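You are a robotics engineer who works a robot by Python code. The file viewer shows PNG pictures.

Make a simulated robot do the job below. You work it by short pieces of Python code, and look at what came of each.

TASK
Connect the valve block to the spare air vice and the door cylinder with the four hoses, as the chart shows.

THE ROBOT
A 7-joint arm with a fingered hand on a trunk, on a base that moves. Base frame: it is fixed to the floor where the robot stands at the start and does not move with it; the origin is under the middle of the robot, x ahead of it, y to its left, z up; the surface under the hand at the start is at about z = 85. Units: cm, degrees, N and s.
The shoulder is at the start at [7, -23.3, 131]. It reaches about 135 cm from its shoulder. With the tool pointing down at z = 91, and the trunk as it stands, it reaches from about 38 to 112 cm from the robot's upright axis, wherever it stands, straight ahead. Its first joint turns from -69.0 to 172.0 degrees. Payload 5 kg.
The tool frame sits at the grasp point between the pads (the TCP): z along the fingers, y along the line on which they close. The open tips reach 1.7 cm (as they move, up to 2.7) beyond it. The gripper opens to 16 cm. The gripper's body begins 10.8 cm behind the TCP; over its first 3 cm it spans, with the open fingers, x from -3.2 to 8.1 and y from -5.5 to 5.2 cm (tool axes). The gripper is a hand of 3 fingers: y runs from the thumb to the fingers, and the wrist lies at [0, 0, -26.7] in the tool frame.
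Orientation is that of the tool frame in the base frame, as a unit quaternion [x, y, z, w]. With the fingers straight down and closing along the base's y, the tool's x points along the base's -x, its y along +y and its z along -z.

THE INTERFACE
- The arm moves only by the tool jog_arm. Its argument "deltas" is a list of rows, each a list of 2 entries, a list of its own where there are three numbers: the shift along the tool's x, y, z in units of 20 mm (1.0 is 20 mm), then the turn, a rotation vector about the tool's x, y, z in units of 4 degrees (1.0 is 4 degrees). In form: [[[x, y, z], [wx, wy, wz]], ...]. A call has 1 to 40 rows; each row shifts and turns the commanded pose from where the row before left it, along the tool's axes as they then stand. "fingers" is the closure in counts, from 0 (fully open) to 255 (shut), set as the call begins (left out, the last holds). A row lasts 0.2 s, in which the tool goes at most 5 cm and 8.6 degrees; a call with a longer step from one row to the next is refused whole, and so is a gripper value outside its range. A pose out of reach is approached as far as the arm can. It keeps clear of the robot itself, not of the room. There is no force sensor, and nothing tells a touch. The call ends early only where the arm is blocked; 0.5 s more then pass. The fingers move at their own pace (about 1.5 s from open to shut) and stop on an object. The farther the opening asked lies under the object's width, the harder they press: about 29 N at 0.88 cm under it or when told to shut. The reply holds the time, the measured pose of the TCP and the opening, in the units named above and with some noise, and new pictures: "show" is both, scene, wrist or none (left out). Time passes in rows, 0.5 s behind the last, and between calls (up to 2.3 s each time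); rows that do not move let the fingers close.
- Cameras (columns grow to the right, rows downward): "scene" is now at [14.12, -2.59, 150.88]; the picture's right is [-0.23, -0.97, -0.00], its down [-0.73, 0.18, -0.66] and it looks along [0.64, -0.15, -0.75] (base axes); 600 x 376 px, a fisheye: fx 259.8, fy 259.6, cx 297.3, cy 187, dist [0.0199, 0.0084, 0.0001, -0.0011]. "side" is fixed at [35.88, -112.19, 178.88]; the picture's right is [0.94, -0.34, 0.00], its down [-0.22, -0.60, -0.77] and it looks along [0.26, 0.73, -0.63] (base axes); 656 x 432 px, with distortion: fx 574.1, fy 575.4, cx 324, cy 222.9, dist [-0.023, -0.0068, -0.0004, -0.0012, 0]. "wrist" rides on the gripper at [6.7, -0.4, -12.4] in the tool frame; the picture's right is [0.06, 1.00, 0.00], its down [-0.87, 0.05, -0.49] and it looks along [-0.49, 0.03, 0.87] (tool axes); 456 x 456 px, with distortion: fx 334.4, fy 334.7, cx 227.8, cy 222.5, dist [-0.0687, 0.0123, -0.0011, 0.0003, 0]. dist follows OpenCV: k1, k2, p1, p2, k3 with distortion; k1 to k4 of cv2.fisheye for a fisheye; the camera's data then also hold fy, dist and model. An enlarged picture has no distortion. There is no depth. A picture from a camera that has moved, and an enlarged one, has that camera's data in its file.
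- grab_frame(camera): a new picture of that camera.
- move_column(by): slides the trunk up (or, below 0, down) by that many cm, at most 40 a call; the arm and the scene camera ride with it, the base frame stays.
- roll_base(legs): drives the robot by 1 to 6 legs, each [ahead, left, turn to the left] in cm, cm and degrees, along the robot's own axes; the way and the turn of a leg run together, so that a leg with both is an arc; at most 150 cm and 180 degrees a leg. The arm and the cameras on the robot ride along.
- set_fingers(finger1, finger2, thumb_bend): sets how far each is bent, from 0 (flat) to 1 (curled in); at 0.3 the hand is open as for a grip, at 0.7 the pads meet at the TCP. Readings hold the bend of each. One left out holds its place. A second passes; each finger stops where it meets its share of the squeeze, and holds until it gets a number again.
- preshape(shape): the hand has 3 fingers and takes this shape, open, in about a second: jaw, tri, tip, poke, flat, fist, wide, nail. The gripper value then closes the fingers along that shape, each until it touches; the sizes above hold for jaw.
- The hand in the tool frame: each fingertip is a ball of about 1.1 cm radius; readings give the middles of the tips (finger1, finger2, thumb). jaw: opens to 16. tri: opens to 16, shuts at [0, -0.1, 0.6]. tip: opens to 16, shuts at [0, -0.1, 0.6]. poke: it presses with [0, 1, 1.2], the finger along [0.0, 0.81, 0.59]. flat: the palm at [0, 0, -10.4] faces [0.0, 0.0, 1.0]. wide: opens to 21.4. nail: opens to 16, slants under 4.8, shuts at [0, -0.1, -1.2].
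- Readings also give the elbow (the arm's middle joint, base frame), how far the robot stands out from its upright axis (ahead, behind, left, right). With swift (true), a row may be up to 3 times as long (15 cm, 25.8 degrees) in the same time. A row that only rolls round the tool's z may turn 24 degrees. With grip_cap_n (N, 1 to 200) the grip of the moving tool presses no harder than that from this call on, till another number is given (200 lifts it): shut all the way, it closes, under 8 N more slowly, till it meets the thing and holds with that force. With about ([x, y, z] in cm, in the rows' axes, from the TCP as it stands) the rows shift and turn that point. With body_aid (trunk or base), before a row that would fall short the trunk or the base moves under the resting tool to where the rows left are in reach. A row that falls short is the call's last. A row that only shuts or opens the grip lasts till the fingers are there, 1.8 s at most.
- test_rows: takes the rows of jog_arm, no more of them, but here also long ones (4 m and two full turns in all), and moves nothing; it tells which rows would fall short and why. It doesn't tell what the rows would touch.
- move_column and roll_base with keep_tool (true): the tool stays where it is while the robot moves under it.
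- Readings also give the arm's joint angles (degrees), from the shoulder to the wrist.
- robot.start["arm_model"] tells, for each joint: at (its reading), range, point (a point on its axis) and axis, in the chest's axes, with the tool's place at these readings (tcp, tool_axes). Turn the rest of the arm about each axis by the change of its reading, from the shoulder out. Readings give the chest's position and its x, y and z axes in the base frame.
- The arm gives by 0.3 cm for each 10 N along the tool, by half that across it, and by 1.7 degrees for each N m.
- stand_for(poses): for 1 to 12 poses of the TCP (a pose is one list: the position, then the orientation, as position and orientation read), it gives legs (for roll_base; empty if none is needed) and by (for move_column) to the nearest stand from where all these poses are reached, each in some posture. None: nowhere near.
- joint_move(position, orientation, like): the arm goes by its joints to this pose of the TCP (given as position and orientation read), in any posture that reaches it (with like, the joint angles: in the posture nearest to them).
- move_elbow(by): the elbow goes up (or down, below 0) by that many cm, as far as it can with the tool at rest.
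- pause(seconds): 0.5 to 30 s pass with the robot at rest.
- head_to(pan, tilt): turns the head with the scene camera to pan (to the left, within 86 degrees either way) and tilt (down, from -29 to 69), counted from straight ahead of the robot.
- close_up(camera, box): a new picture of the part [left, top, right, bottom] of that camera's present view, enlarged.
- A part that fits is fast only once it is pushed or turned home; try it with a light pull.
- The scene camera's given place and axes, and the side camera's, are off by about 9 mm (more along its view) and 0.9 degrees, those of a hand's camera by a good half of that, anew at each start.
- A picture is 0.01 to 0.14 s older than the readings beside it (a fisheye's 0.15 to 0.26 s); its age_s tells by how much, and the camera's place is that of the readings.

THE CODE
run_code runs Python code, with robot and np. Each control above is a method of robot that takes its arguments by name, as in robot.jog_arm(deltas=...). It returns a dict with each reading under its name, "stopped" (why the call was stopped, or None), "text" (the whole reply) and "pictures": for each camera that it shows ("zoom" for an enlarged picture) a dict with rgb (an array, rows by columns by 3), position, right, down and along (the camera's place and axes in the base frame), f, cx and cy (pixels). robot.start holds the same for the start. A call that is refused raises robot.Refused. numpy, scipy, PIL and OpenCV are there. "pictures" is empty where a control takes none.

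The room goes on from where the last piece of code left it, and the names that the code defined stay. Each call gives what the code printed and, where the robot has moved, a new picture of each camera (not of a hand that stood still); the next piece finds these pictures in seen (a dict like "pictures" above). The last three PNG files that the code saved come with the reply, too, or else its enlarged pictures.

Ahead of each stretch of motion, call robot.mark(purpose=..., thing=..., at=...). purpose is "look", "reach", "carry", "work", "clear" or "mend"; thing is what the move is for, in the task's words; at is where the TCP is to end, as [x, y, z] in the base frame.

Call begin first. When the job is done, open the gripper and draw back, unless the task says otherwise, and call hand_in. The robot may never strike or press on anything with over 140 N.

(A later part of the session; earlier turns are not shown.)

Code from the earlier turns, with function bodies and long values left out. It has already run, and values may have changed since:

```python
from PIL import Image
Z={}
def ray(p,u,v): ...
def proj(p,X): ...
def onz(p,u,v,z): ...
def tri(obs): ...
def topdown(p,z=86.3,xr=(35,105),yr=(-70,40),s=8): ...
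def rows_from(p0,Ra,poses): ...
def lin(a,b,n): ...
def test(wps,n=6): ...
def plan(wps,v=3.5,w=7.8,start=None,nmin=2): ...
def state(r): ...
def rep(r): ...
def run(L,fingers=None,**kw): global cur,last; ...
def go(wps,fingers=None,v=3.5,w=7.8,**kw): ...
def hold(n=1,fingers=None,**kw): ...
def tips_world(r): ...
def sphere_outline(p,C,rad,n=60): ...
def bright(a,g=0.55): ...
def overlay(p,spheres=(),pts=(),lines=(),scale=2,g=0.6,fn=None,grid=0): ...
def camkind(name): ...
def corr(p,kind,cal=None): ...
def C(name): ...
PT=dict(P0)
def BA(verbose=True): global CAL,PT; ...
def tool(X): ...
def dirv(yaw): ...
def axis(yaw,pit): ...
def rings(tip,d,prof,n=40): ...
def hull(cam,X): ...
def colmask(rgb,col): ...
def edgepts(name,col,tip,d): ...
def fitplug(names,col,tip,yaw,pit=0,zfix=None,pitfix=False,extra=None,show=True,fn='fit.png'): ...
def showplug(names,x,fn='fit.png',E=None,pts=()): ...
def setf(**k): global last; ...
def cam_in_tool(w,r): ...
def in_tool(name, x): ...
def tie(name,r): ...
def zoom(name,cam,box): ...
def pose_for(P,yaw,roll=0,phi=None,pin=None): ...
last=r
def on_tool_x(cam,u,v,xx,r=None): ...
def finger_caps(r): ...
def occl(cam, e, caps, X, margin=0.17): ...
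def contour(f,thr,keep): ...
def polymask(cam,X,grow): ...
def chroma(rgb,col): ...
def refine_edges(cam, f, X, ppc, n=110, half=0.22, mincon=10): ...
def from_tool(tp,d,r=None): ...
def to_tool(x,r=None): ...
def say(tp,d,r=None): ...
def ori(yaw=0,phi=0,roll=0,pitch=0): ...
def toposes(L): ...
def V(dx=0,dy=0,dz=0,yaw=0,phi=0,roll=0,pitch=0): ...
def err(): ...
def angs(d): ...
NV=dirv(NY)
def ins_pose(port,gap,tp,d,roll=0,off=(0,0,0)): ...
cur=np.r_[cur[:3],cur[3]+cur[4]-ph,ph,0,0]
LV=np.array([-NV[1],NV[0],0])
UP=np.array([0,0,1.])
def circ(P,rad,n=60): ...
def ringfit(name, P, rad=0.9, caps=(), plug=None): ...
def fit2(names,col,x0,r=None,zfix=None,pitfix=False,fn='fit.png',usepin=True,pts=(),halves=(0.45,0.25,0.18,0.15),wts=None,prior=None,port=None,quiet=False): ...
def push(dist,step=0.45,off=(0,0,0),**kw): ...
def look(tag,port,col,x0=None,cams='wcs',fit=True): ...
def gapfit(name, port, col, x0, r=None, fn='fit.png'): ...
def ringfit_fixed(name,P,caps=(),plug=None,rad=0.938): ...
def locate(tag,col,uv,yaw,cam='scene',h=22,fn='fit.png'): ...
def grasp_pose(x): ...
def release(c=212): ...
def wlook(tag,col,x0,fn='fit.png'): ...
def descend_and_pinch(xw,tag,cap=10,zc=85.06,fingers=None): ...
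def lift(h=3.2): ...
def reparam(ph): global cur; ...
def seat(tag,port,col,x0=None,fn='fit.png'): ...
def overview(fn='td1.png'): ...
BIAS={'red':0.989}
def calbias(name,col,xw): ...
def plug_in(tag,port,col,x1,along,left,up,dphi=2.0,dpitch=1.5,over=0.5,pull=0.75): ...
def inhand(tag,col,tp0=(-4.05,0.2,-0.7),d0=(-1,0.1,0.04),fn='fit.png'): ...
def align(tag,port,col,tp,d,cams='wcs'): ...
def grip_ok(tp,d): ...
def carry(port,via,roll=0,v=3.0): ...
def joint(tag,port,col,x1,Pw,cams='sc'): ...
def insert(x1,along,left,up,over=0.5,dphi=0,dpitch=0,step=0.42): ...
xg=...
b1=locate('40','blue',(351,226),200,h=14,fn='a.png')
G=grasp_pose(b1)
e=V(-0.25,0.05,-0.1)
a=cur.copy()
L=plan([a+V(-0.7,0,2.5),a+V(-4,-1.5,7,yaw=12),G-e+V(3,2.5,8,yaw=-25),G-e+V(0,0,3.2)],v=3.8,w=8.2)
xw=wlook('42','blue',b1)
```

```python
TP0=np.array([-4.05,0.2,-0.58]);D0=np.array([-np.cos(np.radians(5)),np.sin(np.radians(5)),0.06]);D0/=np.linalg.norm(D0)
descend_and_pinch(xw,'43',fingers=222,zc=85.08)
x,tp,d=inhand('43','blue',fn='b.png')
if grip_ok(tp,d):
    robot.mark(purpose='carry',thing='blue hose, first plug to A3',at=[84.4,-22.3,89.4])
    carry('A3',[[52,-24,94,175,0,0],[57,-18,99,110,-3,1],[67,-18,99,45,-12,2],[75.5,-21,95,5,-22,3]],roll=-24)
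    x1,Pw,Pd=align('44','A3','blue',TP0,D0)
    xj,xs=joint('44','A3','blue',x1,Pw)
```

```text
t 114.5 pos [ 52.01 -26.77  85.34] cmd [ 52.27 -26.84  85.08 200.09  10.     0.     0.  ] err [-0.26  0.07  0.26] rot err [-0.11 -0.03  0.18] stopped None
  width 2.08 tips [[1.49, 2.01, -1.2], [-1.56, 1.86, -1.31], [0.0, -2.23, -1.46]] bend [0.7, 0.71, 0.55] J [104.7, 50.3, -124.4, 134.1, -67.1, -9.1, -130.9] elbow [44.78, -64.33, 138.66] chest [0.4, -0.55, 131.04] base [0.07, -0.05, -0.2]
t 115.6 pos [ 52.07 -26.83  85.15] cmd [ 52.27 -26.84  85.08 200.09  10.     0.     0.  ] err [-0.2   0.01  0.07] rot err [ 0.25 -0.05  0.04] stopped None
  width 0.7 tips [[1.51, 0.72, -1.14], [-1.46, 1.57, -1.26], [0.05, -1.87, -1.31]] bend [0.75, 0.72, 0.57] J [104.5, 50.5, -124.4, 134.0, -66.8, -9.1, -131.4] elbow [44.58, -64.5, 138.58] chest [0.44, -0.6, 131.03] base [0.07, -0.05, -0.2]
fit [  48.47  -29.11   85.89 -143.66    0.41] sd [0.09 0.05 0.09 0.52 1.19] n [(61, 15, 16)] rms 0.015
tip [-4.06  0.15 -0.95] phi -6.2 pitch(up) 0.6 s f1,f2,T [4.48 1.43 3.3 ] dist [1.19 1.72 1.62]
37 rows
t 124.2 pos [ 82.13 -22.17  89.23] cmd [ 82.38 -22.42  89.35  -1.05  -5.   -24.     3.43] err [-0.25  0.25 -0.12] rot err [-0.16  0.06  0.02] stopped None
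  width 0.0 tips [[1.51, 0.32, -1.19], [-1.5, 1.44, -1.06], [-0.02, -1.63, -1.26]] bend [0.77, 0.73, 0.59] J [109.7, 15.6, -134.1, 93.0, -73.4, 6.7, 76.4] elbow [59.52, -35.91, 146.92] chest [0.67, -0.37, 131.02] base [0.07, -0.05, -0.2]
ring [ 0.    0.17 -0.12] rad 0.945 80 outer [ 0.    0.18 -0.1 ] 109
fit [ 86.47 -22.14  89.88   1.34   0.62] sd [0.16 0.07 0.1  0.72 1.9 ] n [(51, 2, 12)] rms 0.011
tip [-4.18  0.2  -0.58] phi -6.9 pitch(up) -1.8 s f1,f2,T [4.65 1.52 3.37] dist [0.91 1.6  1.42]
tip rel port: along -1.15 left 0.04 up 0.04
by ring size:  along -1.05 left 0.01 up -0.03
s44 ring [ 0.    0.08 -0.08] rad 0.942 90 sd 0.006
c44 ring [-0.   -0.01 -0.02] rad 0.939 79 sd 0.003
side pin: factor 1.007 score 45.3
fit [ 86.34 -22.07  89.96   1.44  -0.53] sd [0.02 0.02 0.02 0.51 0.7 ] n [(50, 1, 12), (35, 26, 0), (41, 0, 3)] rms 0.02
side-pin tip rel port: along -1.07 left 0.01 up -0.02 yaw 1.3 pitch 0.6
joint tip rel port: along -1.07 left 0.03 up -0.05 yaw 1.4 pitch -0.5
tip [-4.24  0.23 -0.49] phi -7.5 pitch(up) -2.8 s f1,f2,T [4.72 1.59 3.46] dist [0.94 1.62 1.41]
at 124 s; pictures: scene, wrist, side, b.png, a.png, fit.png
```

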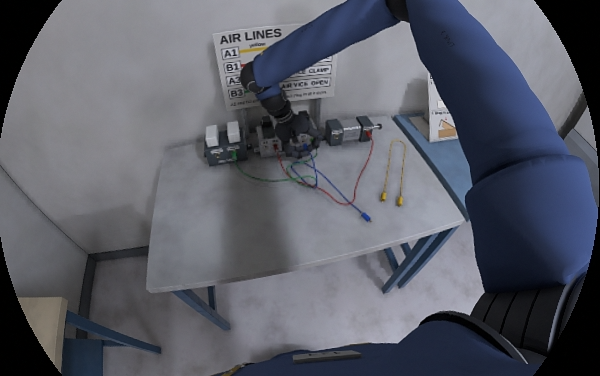

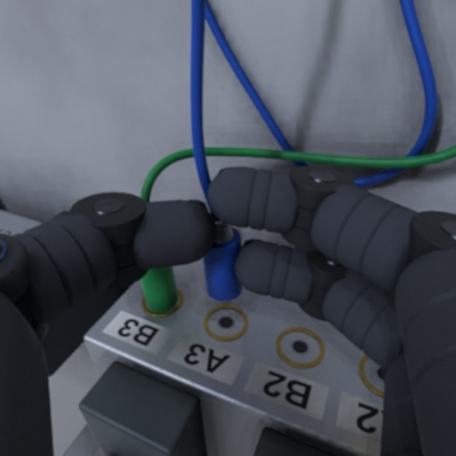

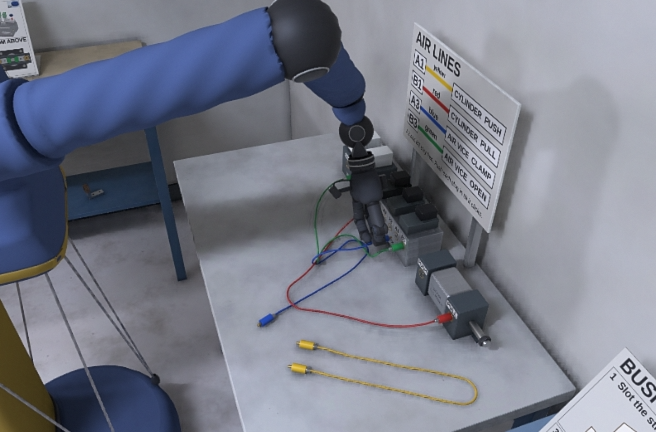

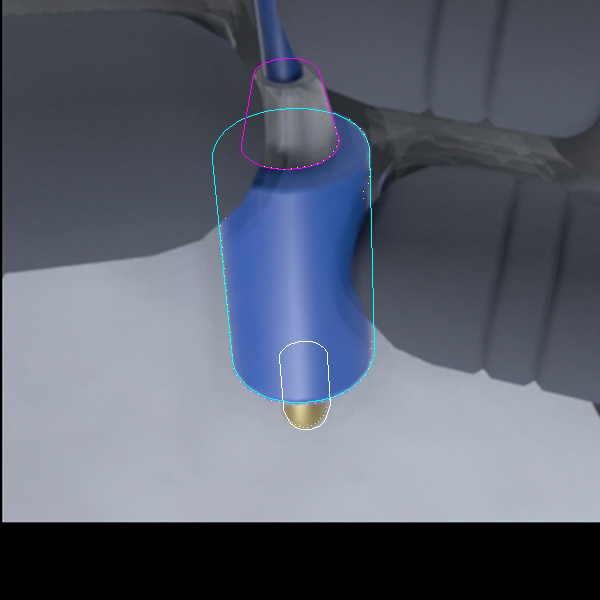

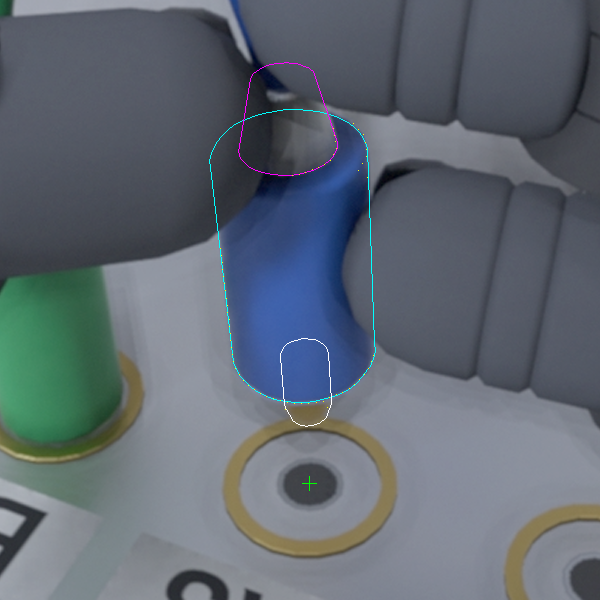

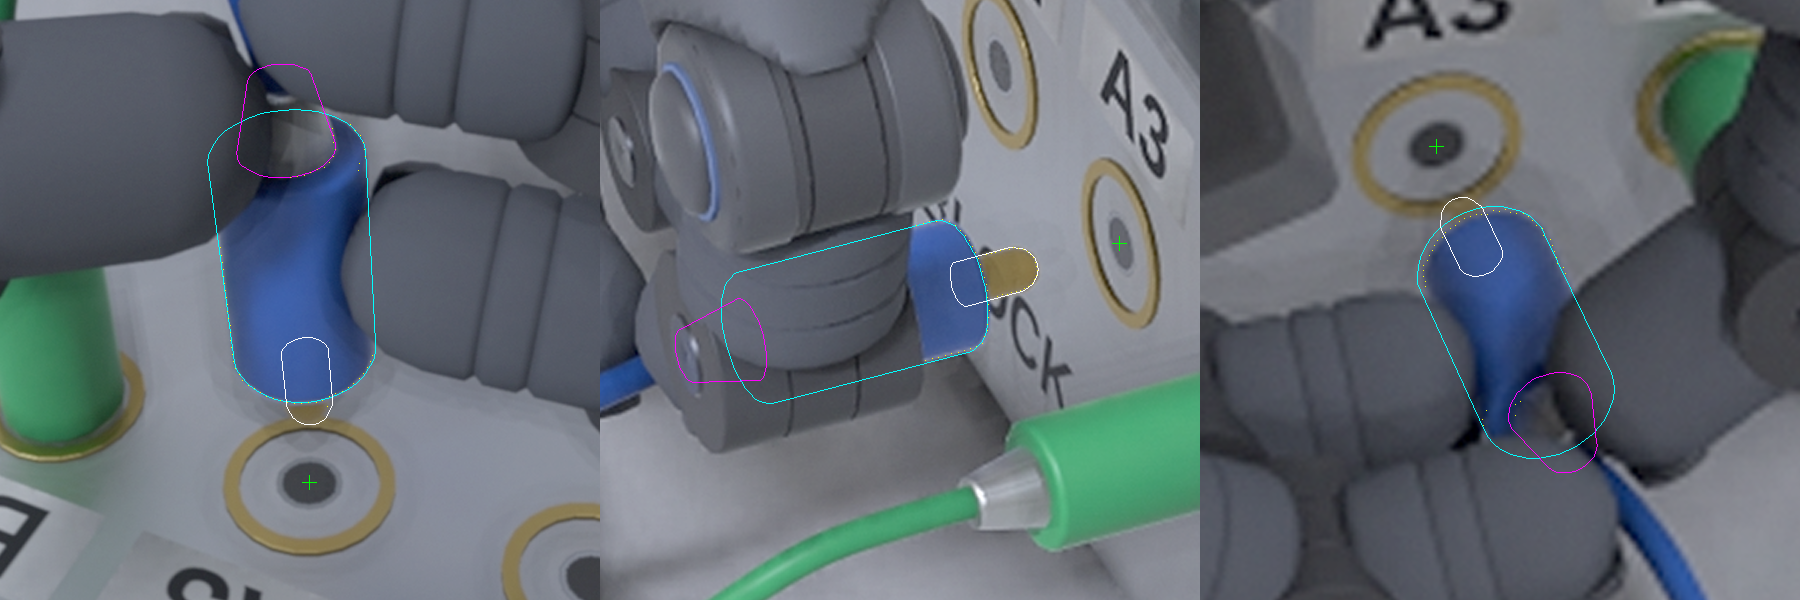

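```python
def insert(x1,along,left,up,over=0.5,dphi=0,dpitch=0,step=0.42):
    # the hand ends dphi/dpitch past true alignment (fingers' side eased back); no turn there and back
    tpn,dn=to_tool(x1);a=cur.copy();Ra=ori(*a[3:])
    ph,pi=angs(dn);e_ph,e_pi=ph-a[4],pi-a[6]
    p_ph=e_ph if e_ph>0 else min(0,e_ph+dphi);p_pi=e_pi if e_pi>0 else min(0,e_pi+dpitch)
    pre=V(phi=p_ph,pitch=p_pi);post=V(phi=e_ph+dphi-p_ph,pitch=e_pi+dpitch-p_pi)
    print('pre',pre[4],pre[6],'post',post[4],post[6])
    tot=-along+1.0+over;L=[]
    s_list=list(np.linspace(0,-along+0.6,max(2,int(np.ceil((-along+0.6)/step)))+1)[1:])+list(np.linspace(-along+0.6,tot,4)[1:])
    for i,s in enumerate(s_list):
        k=np.clip((s+along-0.3)/0.7,0,1)
        b=a+pre+post*k
        depth=np.clip(s+along,0,1.0);piv=tpn-dn*depth
        want=a[:3]+Ra.apply(tpn)+NV*(s-depth)-LV*left-UP*up
        b[:3]=want-ori(*b[3:]).apply(piv);L.append(b)
    return run(L)
xg=plug_in('45','A3','blue',xj,-1.07,0.02,-0.04,dphi=2.3,dpitch=1.5,over=0.6,pull=0.85)
```

```text
pre -0.150888940650586 0.0 post 0.0 0.914713524378449
t 125.9 pos [ 84.3  -22.32  89.13] cmd [ 85.06 -22.45  89.33  -1.05  -5.15 -24.     4.35] err [-0.76  0.13 -0.2 ] rot err [ 0.03  0.05 -0.01] stopped None
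  width 0.02 tips [[1.53, 0.18, -1.28], [-1.5, 1.44, -1.06], [-0.02, -1.63, -1.26]] bend [0.77, 0.73, 0.59] J [109.5, 14.8, -135.1, 90.0, -72.2, 7.2, 74.6] elbow [59.64, -35.18, 146.82] chest [0.46, -0.26, 130.88] base [0.06, -0.05, -0.2]
w45a depth 0.96 yaw 2.7 pitch -1.0 ring [ 0.    0.13 -0.19] 26 edges 67 13
t 126.6 pos [ 84.18 -22.27  89.39] cmd [ 84.21 -22.44  89.33  -1.05  -5.15 -24.     4.35] err [-0.03  0.17  0.06] rot err [ 0.15 -0.17  0.04] stopped None
  width 0.0 tips [[1.5, 0.21, -1.22], [-1.5, 1.44, -1.06], [-0.02, -1.63, -1.26]] bend [0.77, 0.73, 0.59] J [109.7, 15.0, -134.9, 90.8, -72.3, 6.7, 75.1] elbow [59.44, -35.27, 147.0] chest [0.69, -0.35, 130.86] base [0.09, -0.05, -0.2]
w45b depth 0.98 yaw 2.3 pitch -1.5 ring [0.   0.14 0.02] 53 edges 66 15
at 127 s; pictures: scene, wrist, side, a.png, b.png
```

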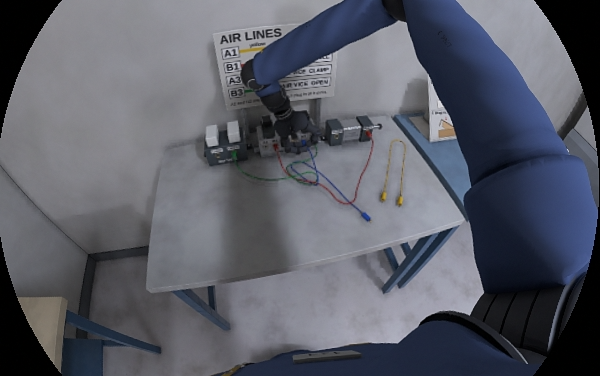

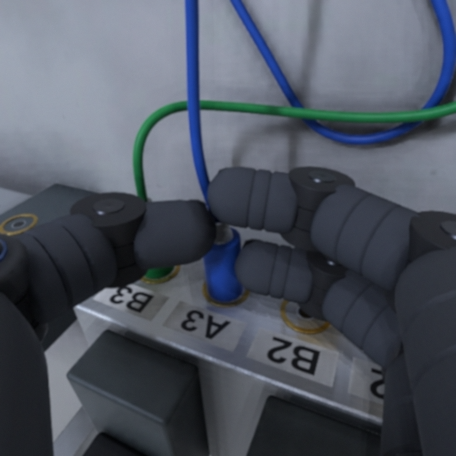

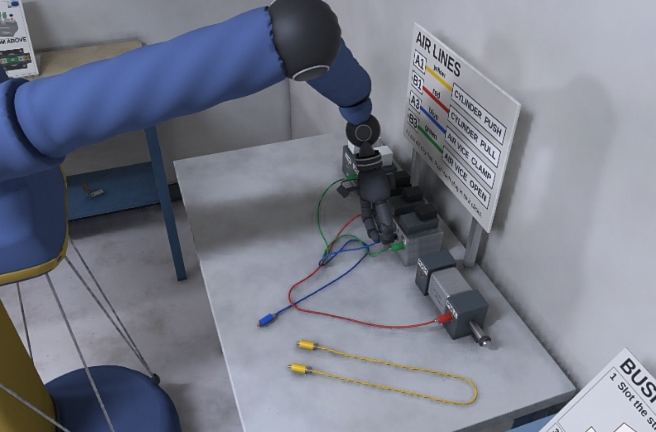

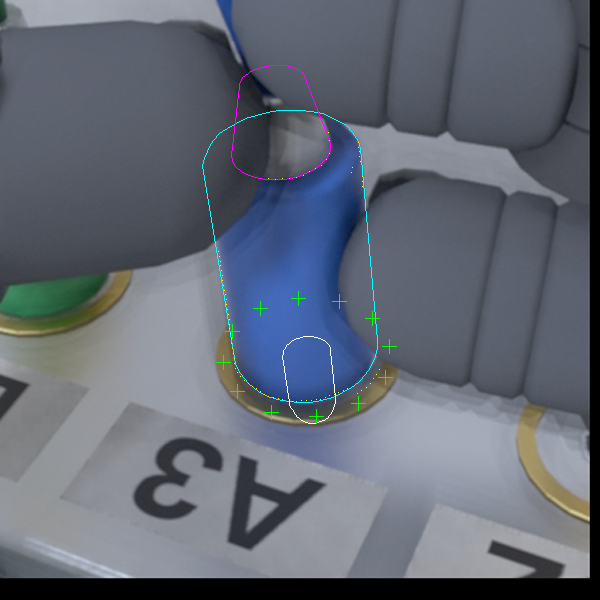

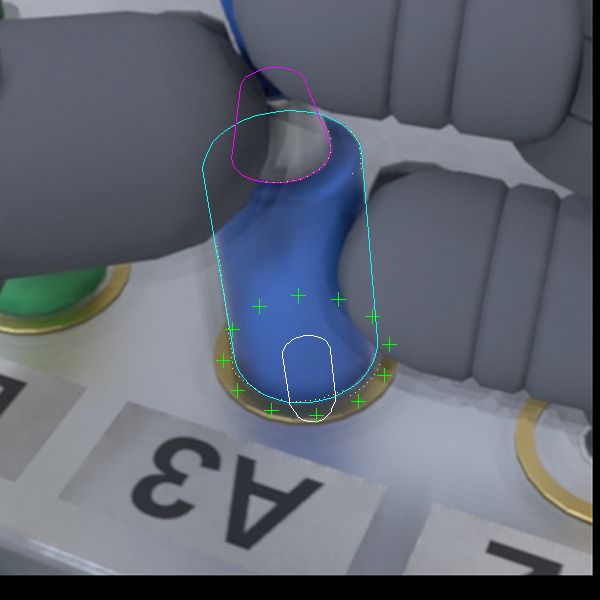

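```python
b2=locate('46','blue',(366,217),200,h=14,fn=None)
zoom('s46','side',[280,205,420,335]);Image.fromarray(bright(Z['s46']['rgb'],0.8)).resize((1312,874),Image.BICUBIC).save('b.png')
zoom('c46','scene',[268,135,358,225]);Image.fromarray(bright(Z['c46']['rgb'],0.7)).resize((900,900),Image.BICUBIC).save('a.png')
overview()
```

```text
fit [ 50.29 -33.81  86.01 201.14   0.01] sd [0.02 0.02 0.01 0.48 0.1 ] n [(87, 30, 0)] rms 0.023
at 127 s; pictures: b.png, a.png, td1.png
```

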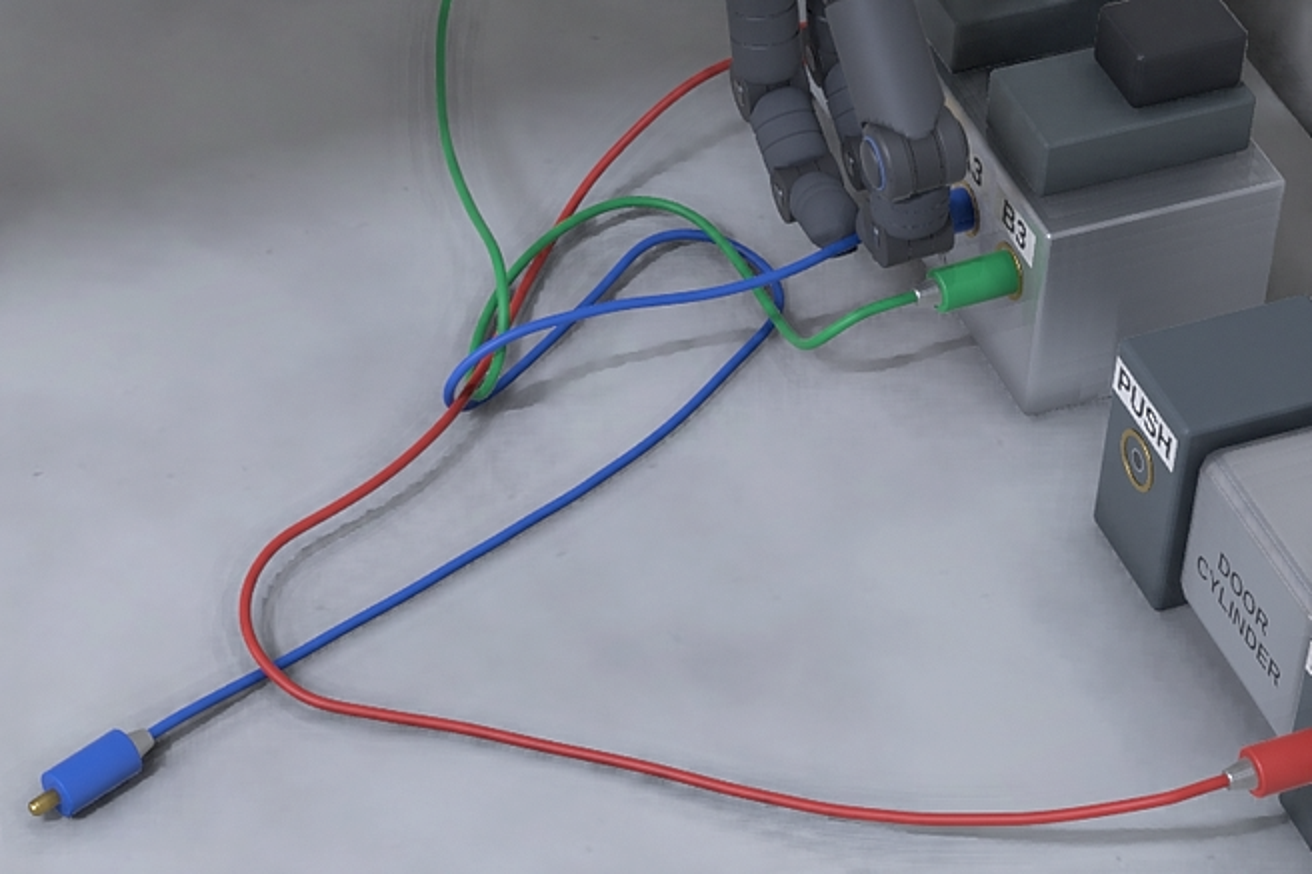

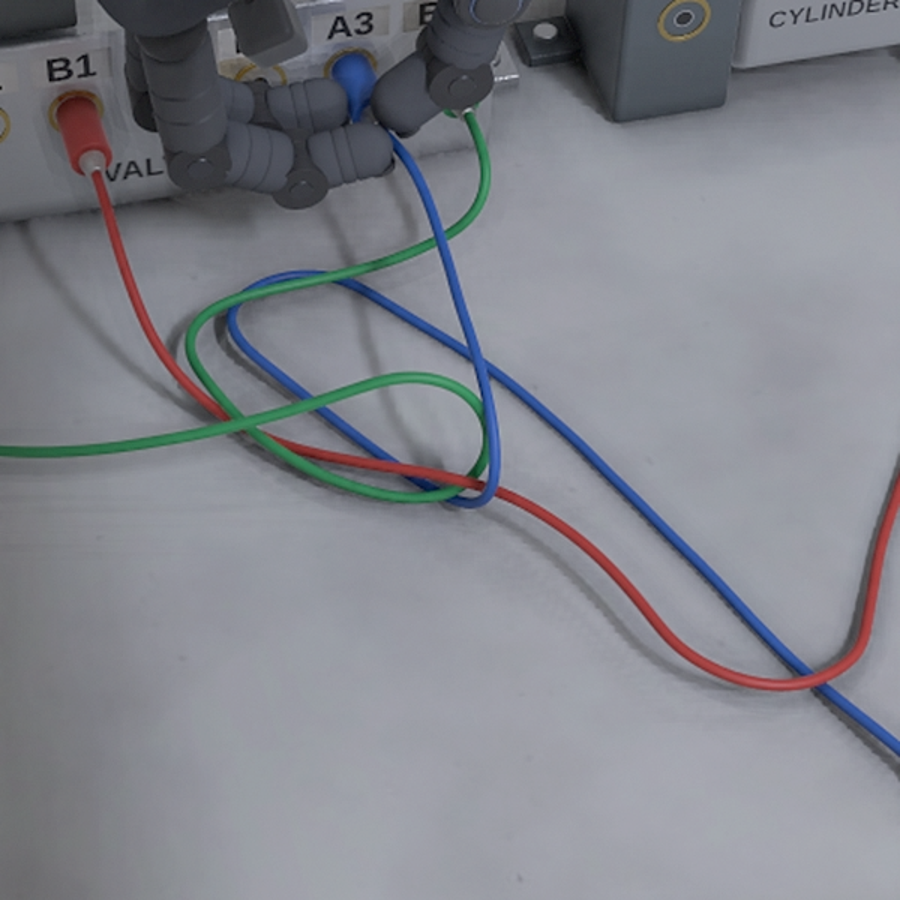

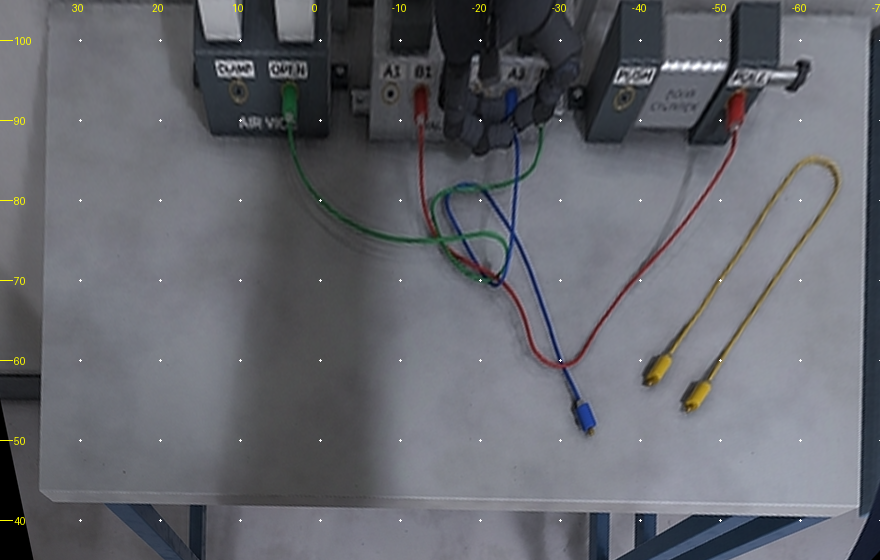

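```python
robot.mark(purpose='clear',thing='blue plug in A3',at=[82.5,-20,95])
release(217)
G=grasp_pose(b2);print(G)
e=V(-0.22,0.03,0.0)
a=cur.copy()
L=plan([a+V(-0.5,0.9,2.4),a+V(-3.5,1.5,7.5,yaw=10,roll=6),G-e+V(4,1.5,9,yaw=-28),G-e+V(0,0,3.2)],v=3.8,w=8.2);print(len(L))
robot.mark(purpose='reach',thing='blue hose, second plug',at=[float(a) for a in G[:3]])
r=run(L)
xw=wlook('47','blue',b2)
```

```text
t 127.8 pos [ 84.14 -22.34  89.36] cmd [ 84.21 -22.44  89.33  -1.05  -5.15 -24.     4.35] err [-0.07  0.1   0.03] rot err [ 0.27 -0.06  0.02] stopped None
  width 2.33 tips [[1.5, 2.17, -1.19], [-1.4, 2.26, -1.23], [0.0, -2.37, -1.31]] bend [0.7, 0.69, 0.55] J [109.7, 15.1, -134.8, 91.0, -72.4, 6.8, 75.2] elbow [59.35, -35.47, 146.96] chest [0.64, -0.36, 130.86] base [0.06, -0.05, -0.2]
[ 53.95 -32.27  85.21 201.14  10.     0.     0.  ]
30
t 134.2 pos [ 54.1  -32.15  88.41] cmd [ 54.17 -32.3   88.41 201.14  10.     0.     0.  ] err [-0.07  0.15  0.  ] rot err [ 0.14 -0.08  0.08] stopped None
  width 2.34 tips [[1.5, 2.17, -1.19], [-1.4, 2.26, -1.23], [0.0, -2.37, -1.31]] bend [0.7, 0.69, 0.55] J [110.5, 56.4, -126.3, 132.1, -68.5, -4.2, -139.9] elbow [39.27, -68.58, 140.7] chest [0.32, -0.63, 131.08] base [0.07, -0.05, -0.2]
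fit [ 50.33 -33.75  86.01 201.52  -0.  ] sd [0.01 0.02 0.01 0.47 0.1 ] n [(94, 20, 19)] rms 0.017
at 134 s; pictures: scene, wrist, side, fit.png
```

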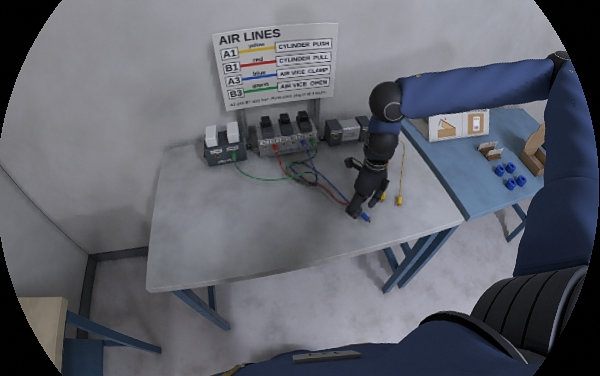

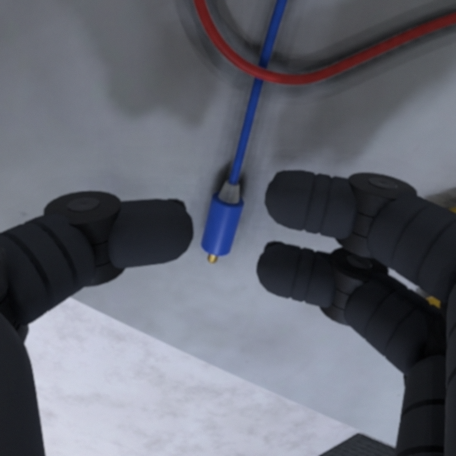

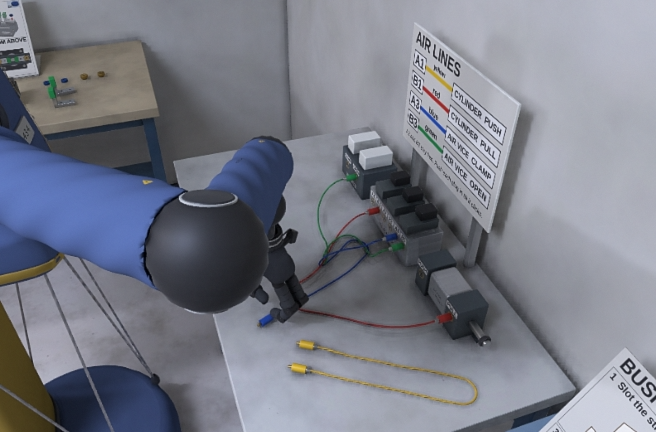

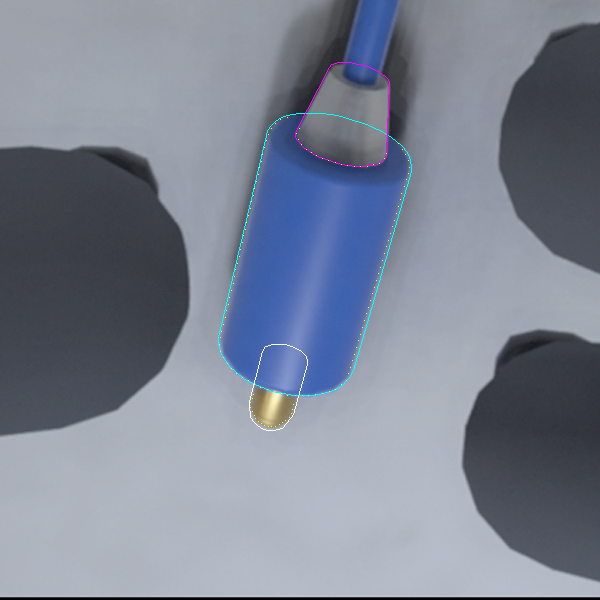

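```python
descend_and_pinch(xw,'48',fingers=222,zc=85.02)
x,tp,d=inhand('48','blue',fn='b.png')
if grip_ok(tp,d):
    robot.mark(purpose='carry',thing='blue hose, second plug to AIR VICE CLAMP',at=[85,9.6,89.4])
    ph,pi=angs(D0);reparam(ph);a=cur.copy();L0=[a+V(0,0,0.7),a+V(0,0,1.6)]
    L=plan([a+V(-0.3,0,3.2),[51,-25,90,175,ph,0,0],[51,-11,91,132,ph,0,1],[57,5,92,108,ph,0,2]],v=2.6,w=7,start=L0[-1])
    run(L0+L)
    x,tp,d=inhand('49','blue',tp0=TP0,d0=D0)
    overview()
```

```text
t 135.6 pos [ 53.88 -32.51  84.98] cmd [ 54.06 -32.35  85.02 201.52  10.     0.     0.  ] err [-0.18 -0.16 -0.04] rot err [0.3  0.2  0.06] stopped None
  width 2.02 tips [[1.5, 1.97, -1.21], [-1.53, 2.03, -1.16], [0.06, -2.29, -1.27]] bend [0.71, 0.71, 0.56] J [106.8, 56.3, -127.0, 130.7, -66.6, -7.4, -141.7] elbow [39.77, -68.08, 138.51] chest [0.32, -0.65, 131.07] base [0.07, -0.05, -0.2]
t 136.7 pos [ 53.9 -32.5  85. ] cmd [ 54.06 -32.35  85.02 201.52  10.     0.     0.  ] err [-0.16 -0.15 -0.02] rot err [0.33 0.09 0.06] stopped None
  width 0.77 tips [[1.52, 0.89, -1.07], [-1.54, 1.68, -1.19], [-0.04, -1.96, -1.26]] bend [0.75, 0.72, 0.57] J [106.9, 56.3, -127.0, 130.7, -66.6, -7.4, -141.7] elbow [39.77, -68.08, 138.51] chest [0.33, -0.64, 131.07] base [0.07, -0.05, -0.2]
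fit [  50.68  -34.81   85.91 -142.13   -0.42] sd [0.08 0.05 0.09 0.52 1.15] n [(61, 14, 16)] rms 0.013
tip [-3.77  0.27 -1.11] phi -6.3 pitch(up) -0.3 s f1,f2,T [4.19 1.06 2.95] dist [1.2  1.65 1.81]
at 137 s; pictures: scene, wrist, side, b.png
```

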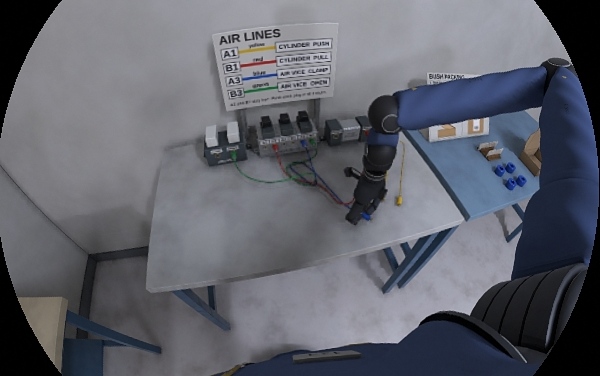

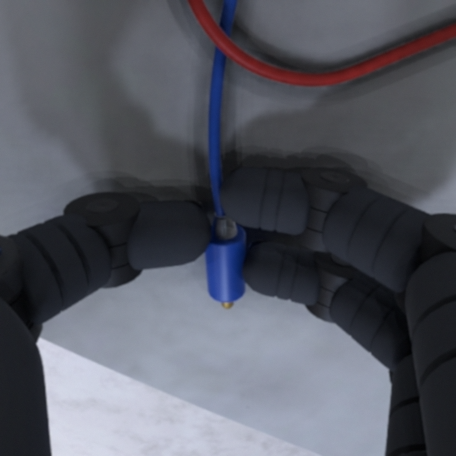

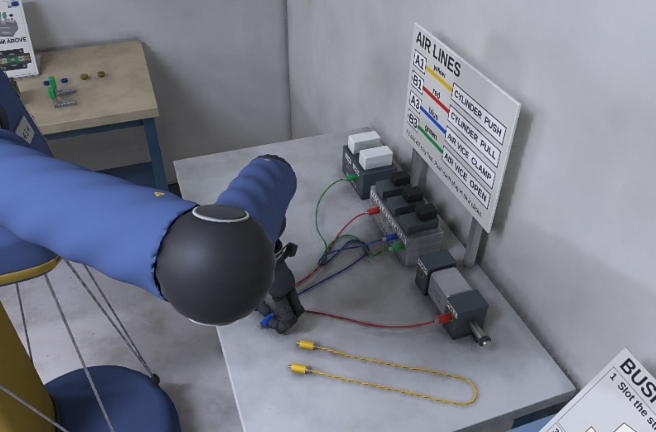

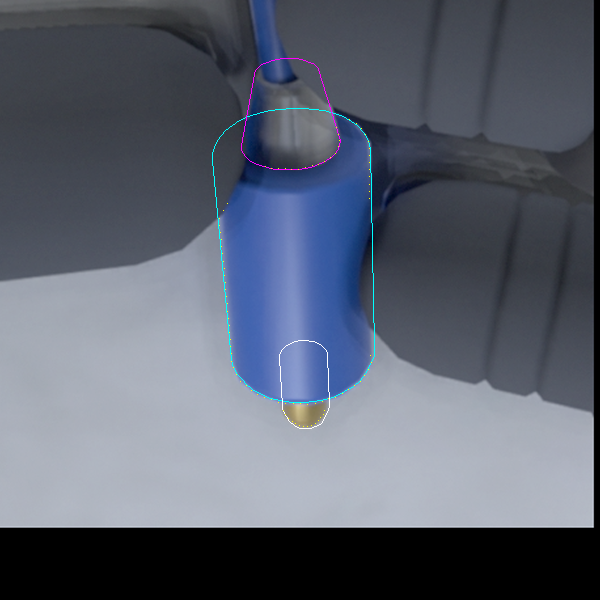

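```python
def grip_ok(tp,d): return abs(tp[0]+3.95)<0.35 and abs(tp[1]-0.2)<0.4 and -1.3<tp[2]<-0.3 and abs(angs(d)[0]+6)<7 and abs(angs(d)[1])<8
robot.mark(purpose='carry',thing='blue hose, second plug to AIR VICE CLAMP',at=[85,9.6,89.4])
ph,pi=angs(D0);reparam(ph);a=cur.copy();L0=[a+V(0,0,0.7),a+V(0,0,1.6)]
L=plan([a+V(-0.3,0,3.2),[51,-25,90,175,ph,0,0],[51,-11,91,132,ph,0,1],[57,5,92,108,ph,0,2]],v=2.6,w=7,start=L0[-1])
run(L0+L)
x,tp,d=inhand('49','blue',tp0=TP0,d0=D0)
overview()
zoom('s49','side',[260,190,420,335]);Image.fromarray(bright(Z['s49']['rgb'],0.8)).resize((1312,874),Image.BICUBIC).save('b.png')
```

```text
t 142.5 pos [56.86  4.9  92.2 ] cmd [ 57.   5.  92. 108.  -5.   0.   2.] err [-0.14 -0.1   0.2 ] rot err [-0.08 -0.17  0.32] stopped None
  width 0.45 tips [[1.55, 0.67, -1.22], [-1.54, 1.71, -1.06], [0.02, -1.58, -1.46]] bend [0.76, 0.72, 0.59] J [103.9, 16.6, -109.7, 121.4, -68.0, 3.2, -0.1] elbow [60.43, -36.18, 142.8] chest [0.62, -0.37, 130.97] base [0.07, -0.05, -0.2]
fit [ 55.63   8.73  92.99 109.85  -0.41] sd [0.04 0.13 0.11 0.54 1.24] n [(53, 13, 15)] rms 0.013
tip [-3.85  0.3  -0.85] phi -6.5 pitch(up) -2.3 s f1,f2,T [4.33 1.14 3.08] dist [1.   1.67 1.49]
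at 145 s; pictures: scene, wrist, side, fit.png, td1.png, b.png
```

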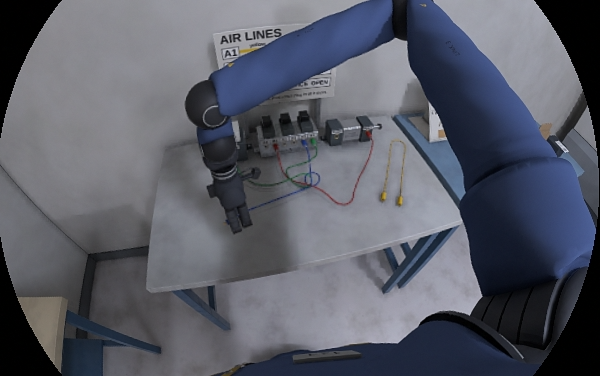

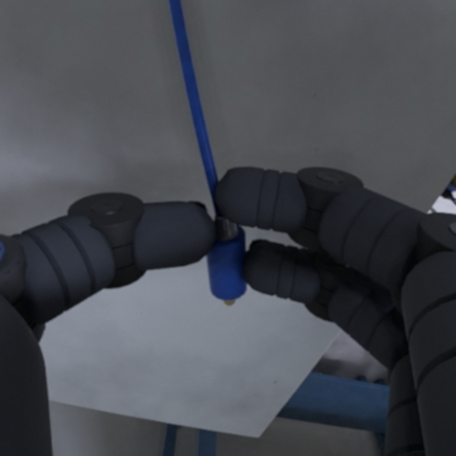

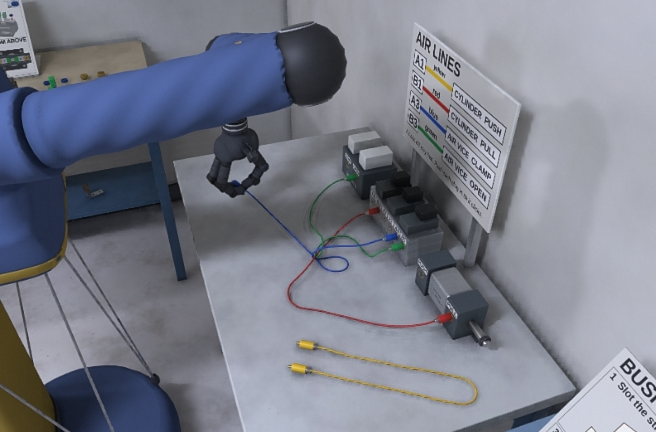

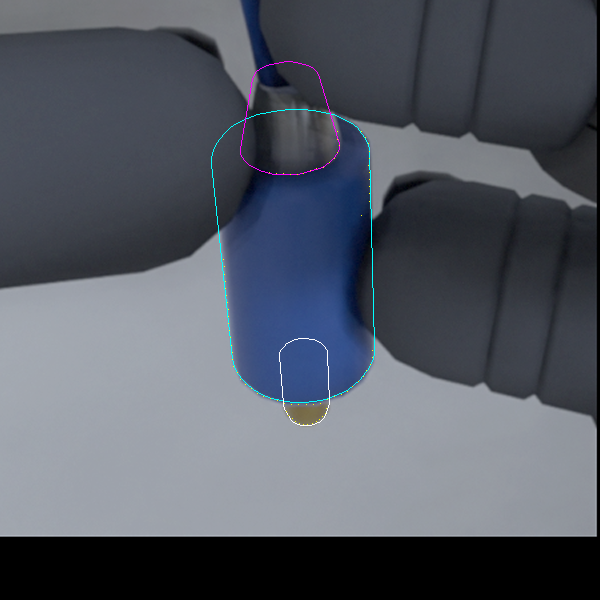

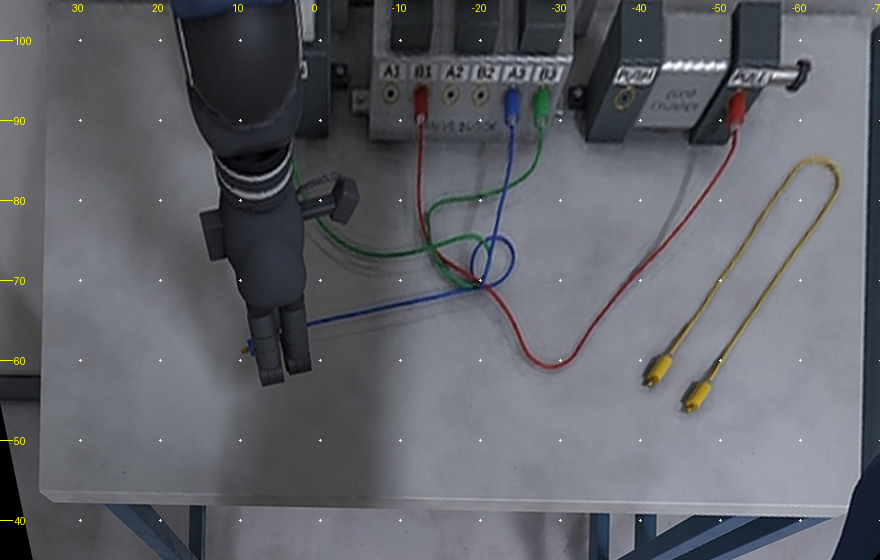

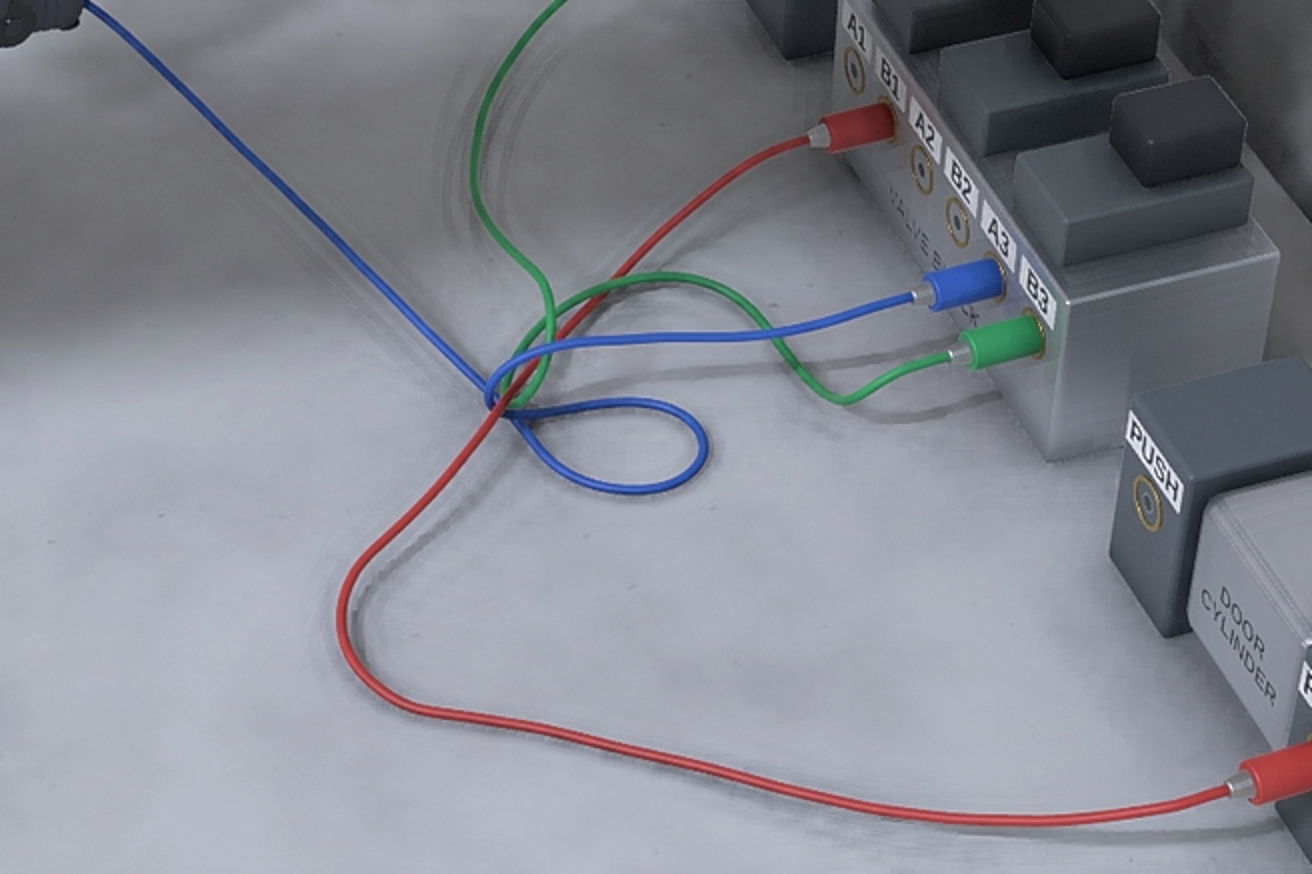

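```python
TPc=np.array([-3.93,0.28,-0.75]);Dc=d.copy();ph,pi=angs(Dc)
T=ins_pose('CLAMP',1.3,TPc,Dc,roll=-14);e=V(-0.2,0.05,-0.05)
L=plan([[62,18.5,93,100,ph,0,2],[69,19.5,93.5,70,ph,-5,2],[76.5,12,92,15,ph,-12,2.3],T+V(-2.2,0.2,0.5)-e,T-e],v=2.4,w=7);print(len(L))
run(L)
x1,Pw,Pd=align('50','CLAMP','blue',TPc,Dc)
xj,xs=joint('50','CLAMP','blue',x1,Pw)
zoom('s50o','side',[260,170,420,335]);Image.fromarray(bright(Z['s50o']['rgb'],0.8)).resize((1312,874),Image.BICUBIC).save('b.png')
```

```text
24
t 153.2 pos [82.76  9.39 89.39] cmd [ 82.95   9.29  89.26  -1.05  -6.53 -14.     2.28] err [-0.19  0.1   0.13] rot err [ 0.08 -0.12  0.39] stopped None
  width 0.33 tips [[1.5, 0.55, -1.2], [-1.44, 1.57, -1.11], [0.02, -1.58, -1.46]] bend [0.76, 0.72, 0.59] J [105.7, -5.2, -125.5, 76.2, -71.5, 18.8, 85.3] elbow [61.25, -15.01, 143.79] chest [0.66, -0.05, 130.97] base [0.07, -0.05, -0.2]
ring [ 0.    0.24 -0.09] rad 0.944 79 outer [ 0.    0.25 -0.07] 108
fit [86.76  9.39 89.79 -0.13 -7.82] sd [0.16 0.06 0.13 0.61 1.25] n [(45, 7, 16)] rms 0.012
tip [-3.81  0.39 -0.44] phi -9.0 pitch(up) -9.9 s f1,f2,T [4.27 1.23 3.2 ] dist [1.   1.56 1.38]
tip rel port: along -1.40 left -0.13 up -0.08
by ring size:  along -1.32 left -0.15 up -0.14
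s50 ring [-0.   -0.01 -0.03] rad 0.940 79 sd 0.008
c50 ring [0.   0.04 0.04] rad 0.939 90 sd 0.003
side pin: factor 1.024 score 25.6
fit [86.82  9.38 89.74  0.12 -7.48] sd [0.01 0.02 0.02 0.54 0.56] n [(45, 7, 16), (41, 27, 0), (24, 0, 1)] rms 0.02
side-pin tip rel port: along -1.14 left -0.20 up -0.33 yaw -0.1 pitch -7.8
joint tip rel port: along -1.14 left -0.19 up -0.32 yaw 0.1 pitch -7.5
tip [-4.05  0.42 -0.18] phi -9.1 pitch(up) -9.5 s f1,f2,T [4.55 1.51 3.49] dist [1.02 1.64 1.43]
at 153 s; pictures: scene, wrist, side, a.png, fit.png, b.png
```

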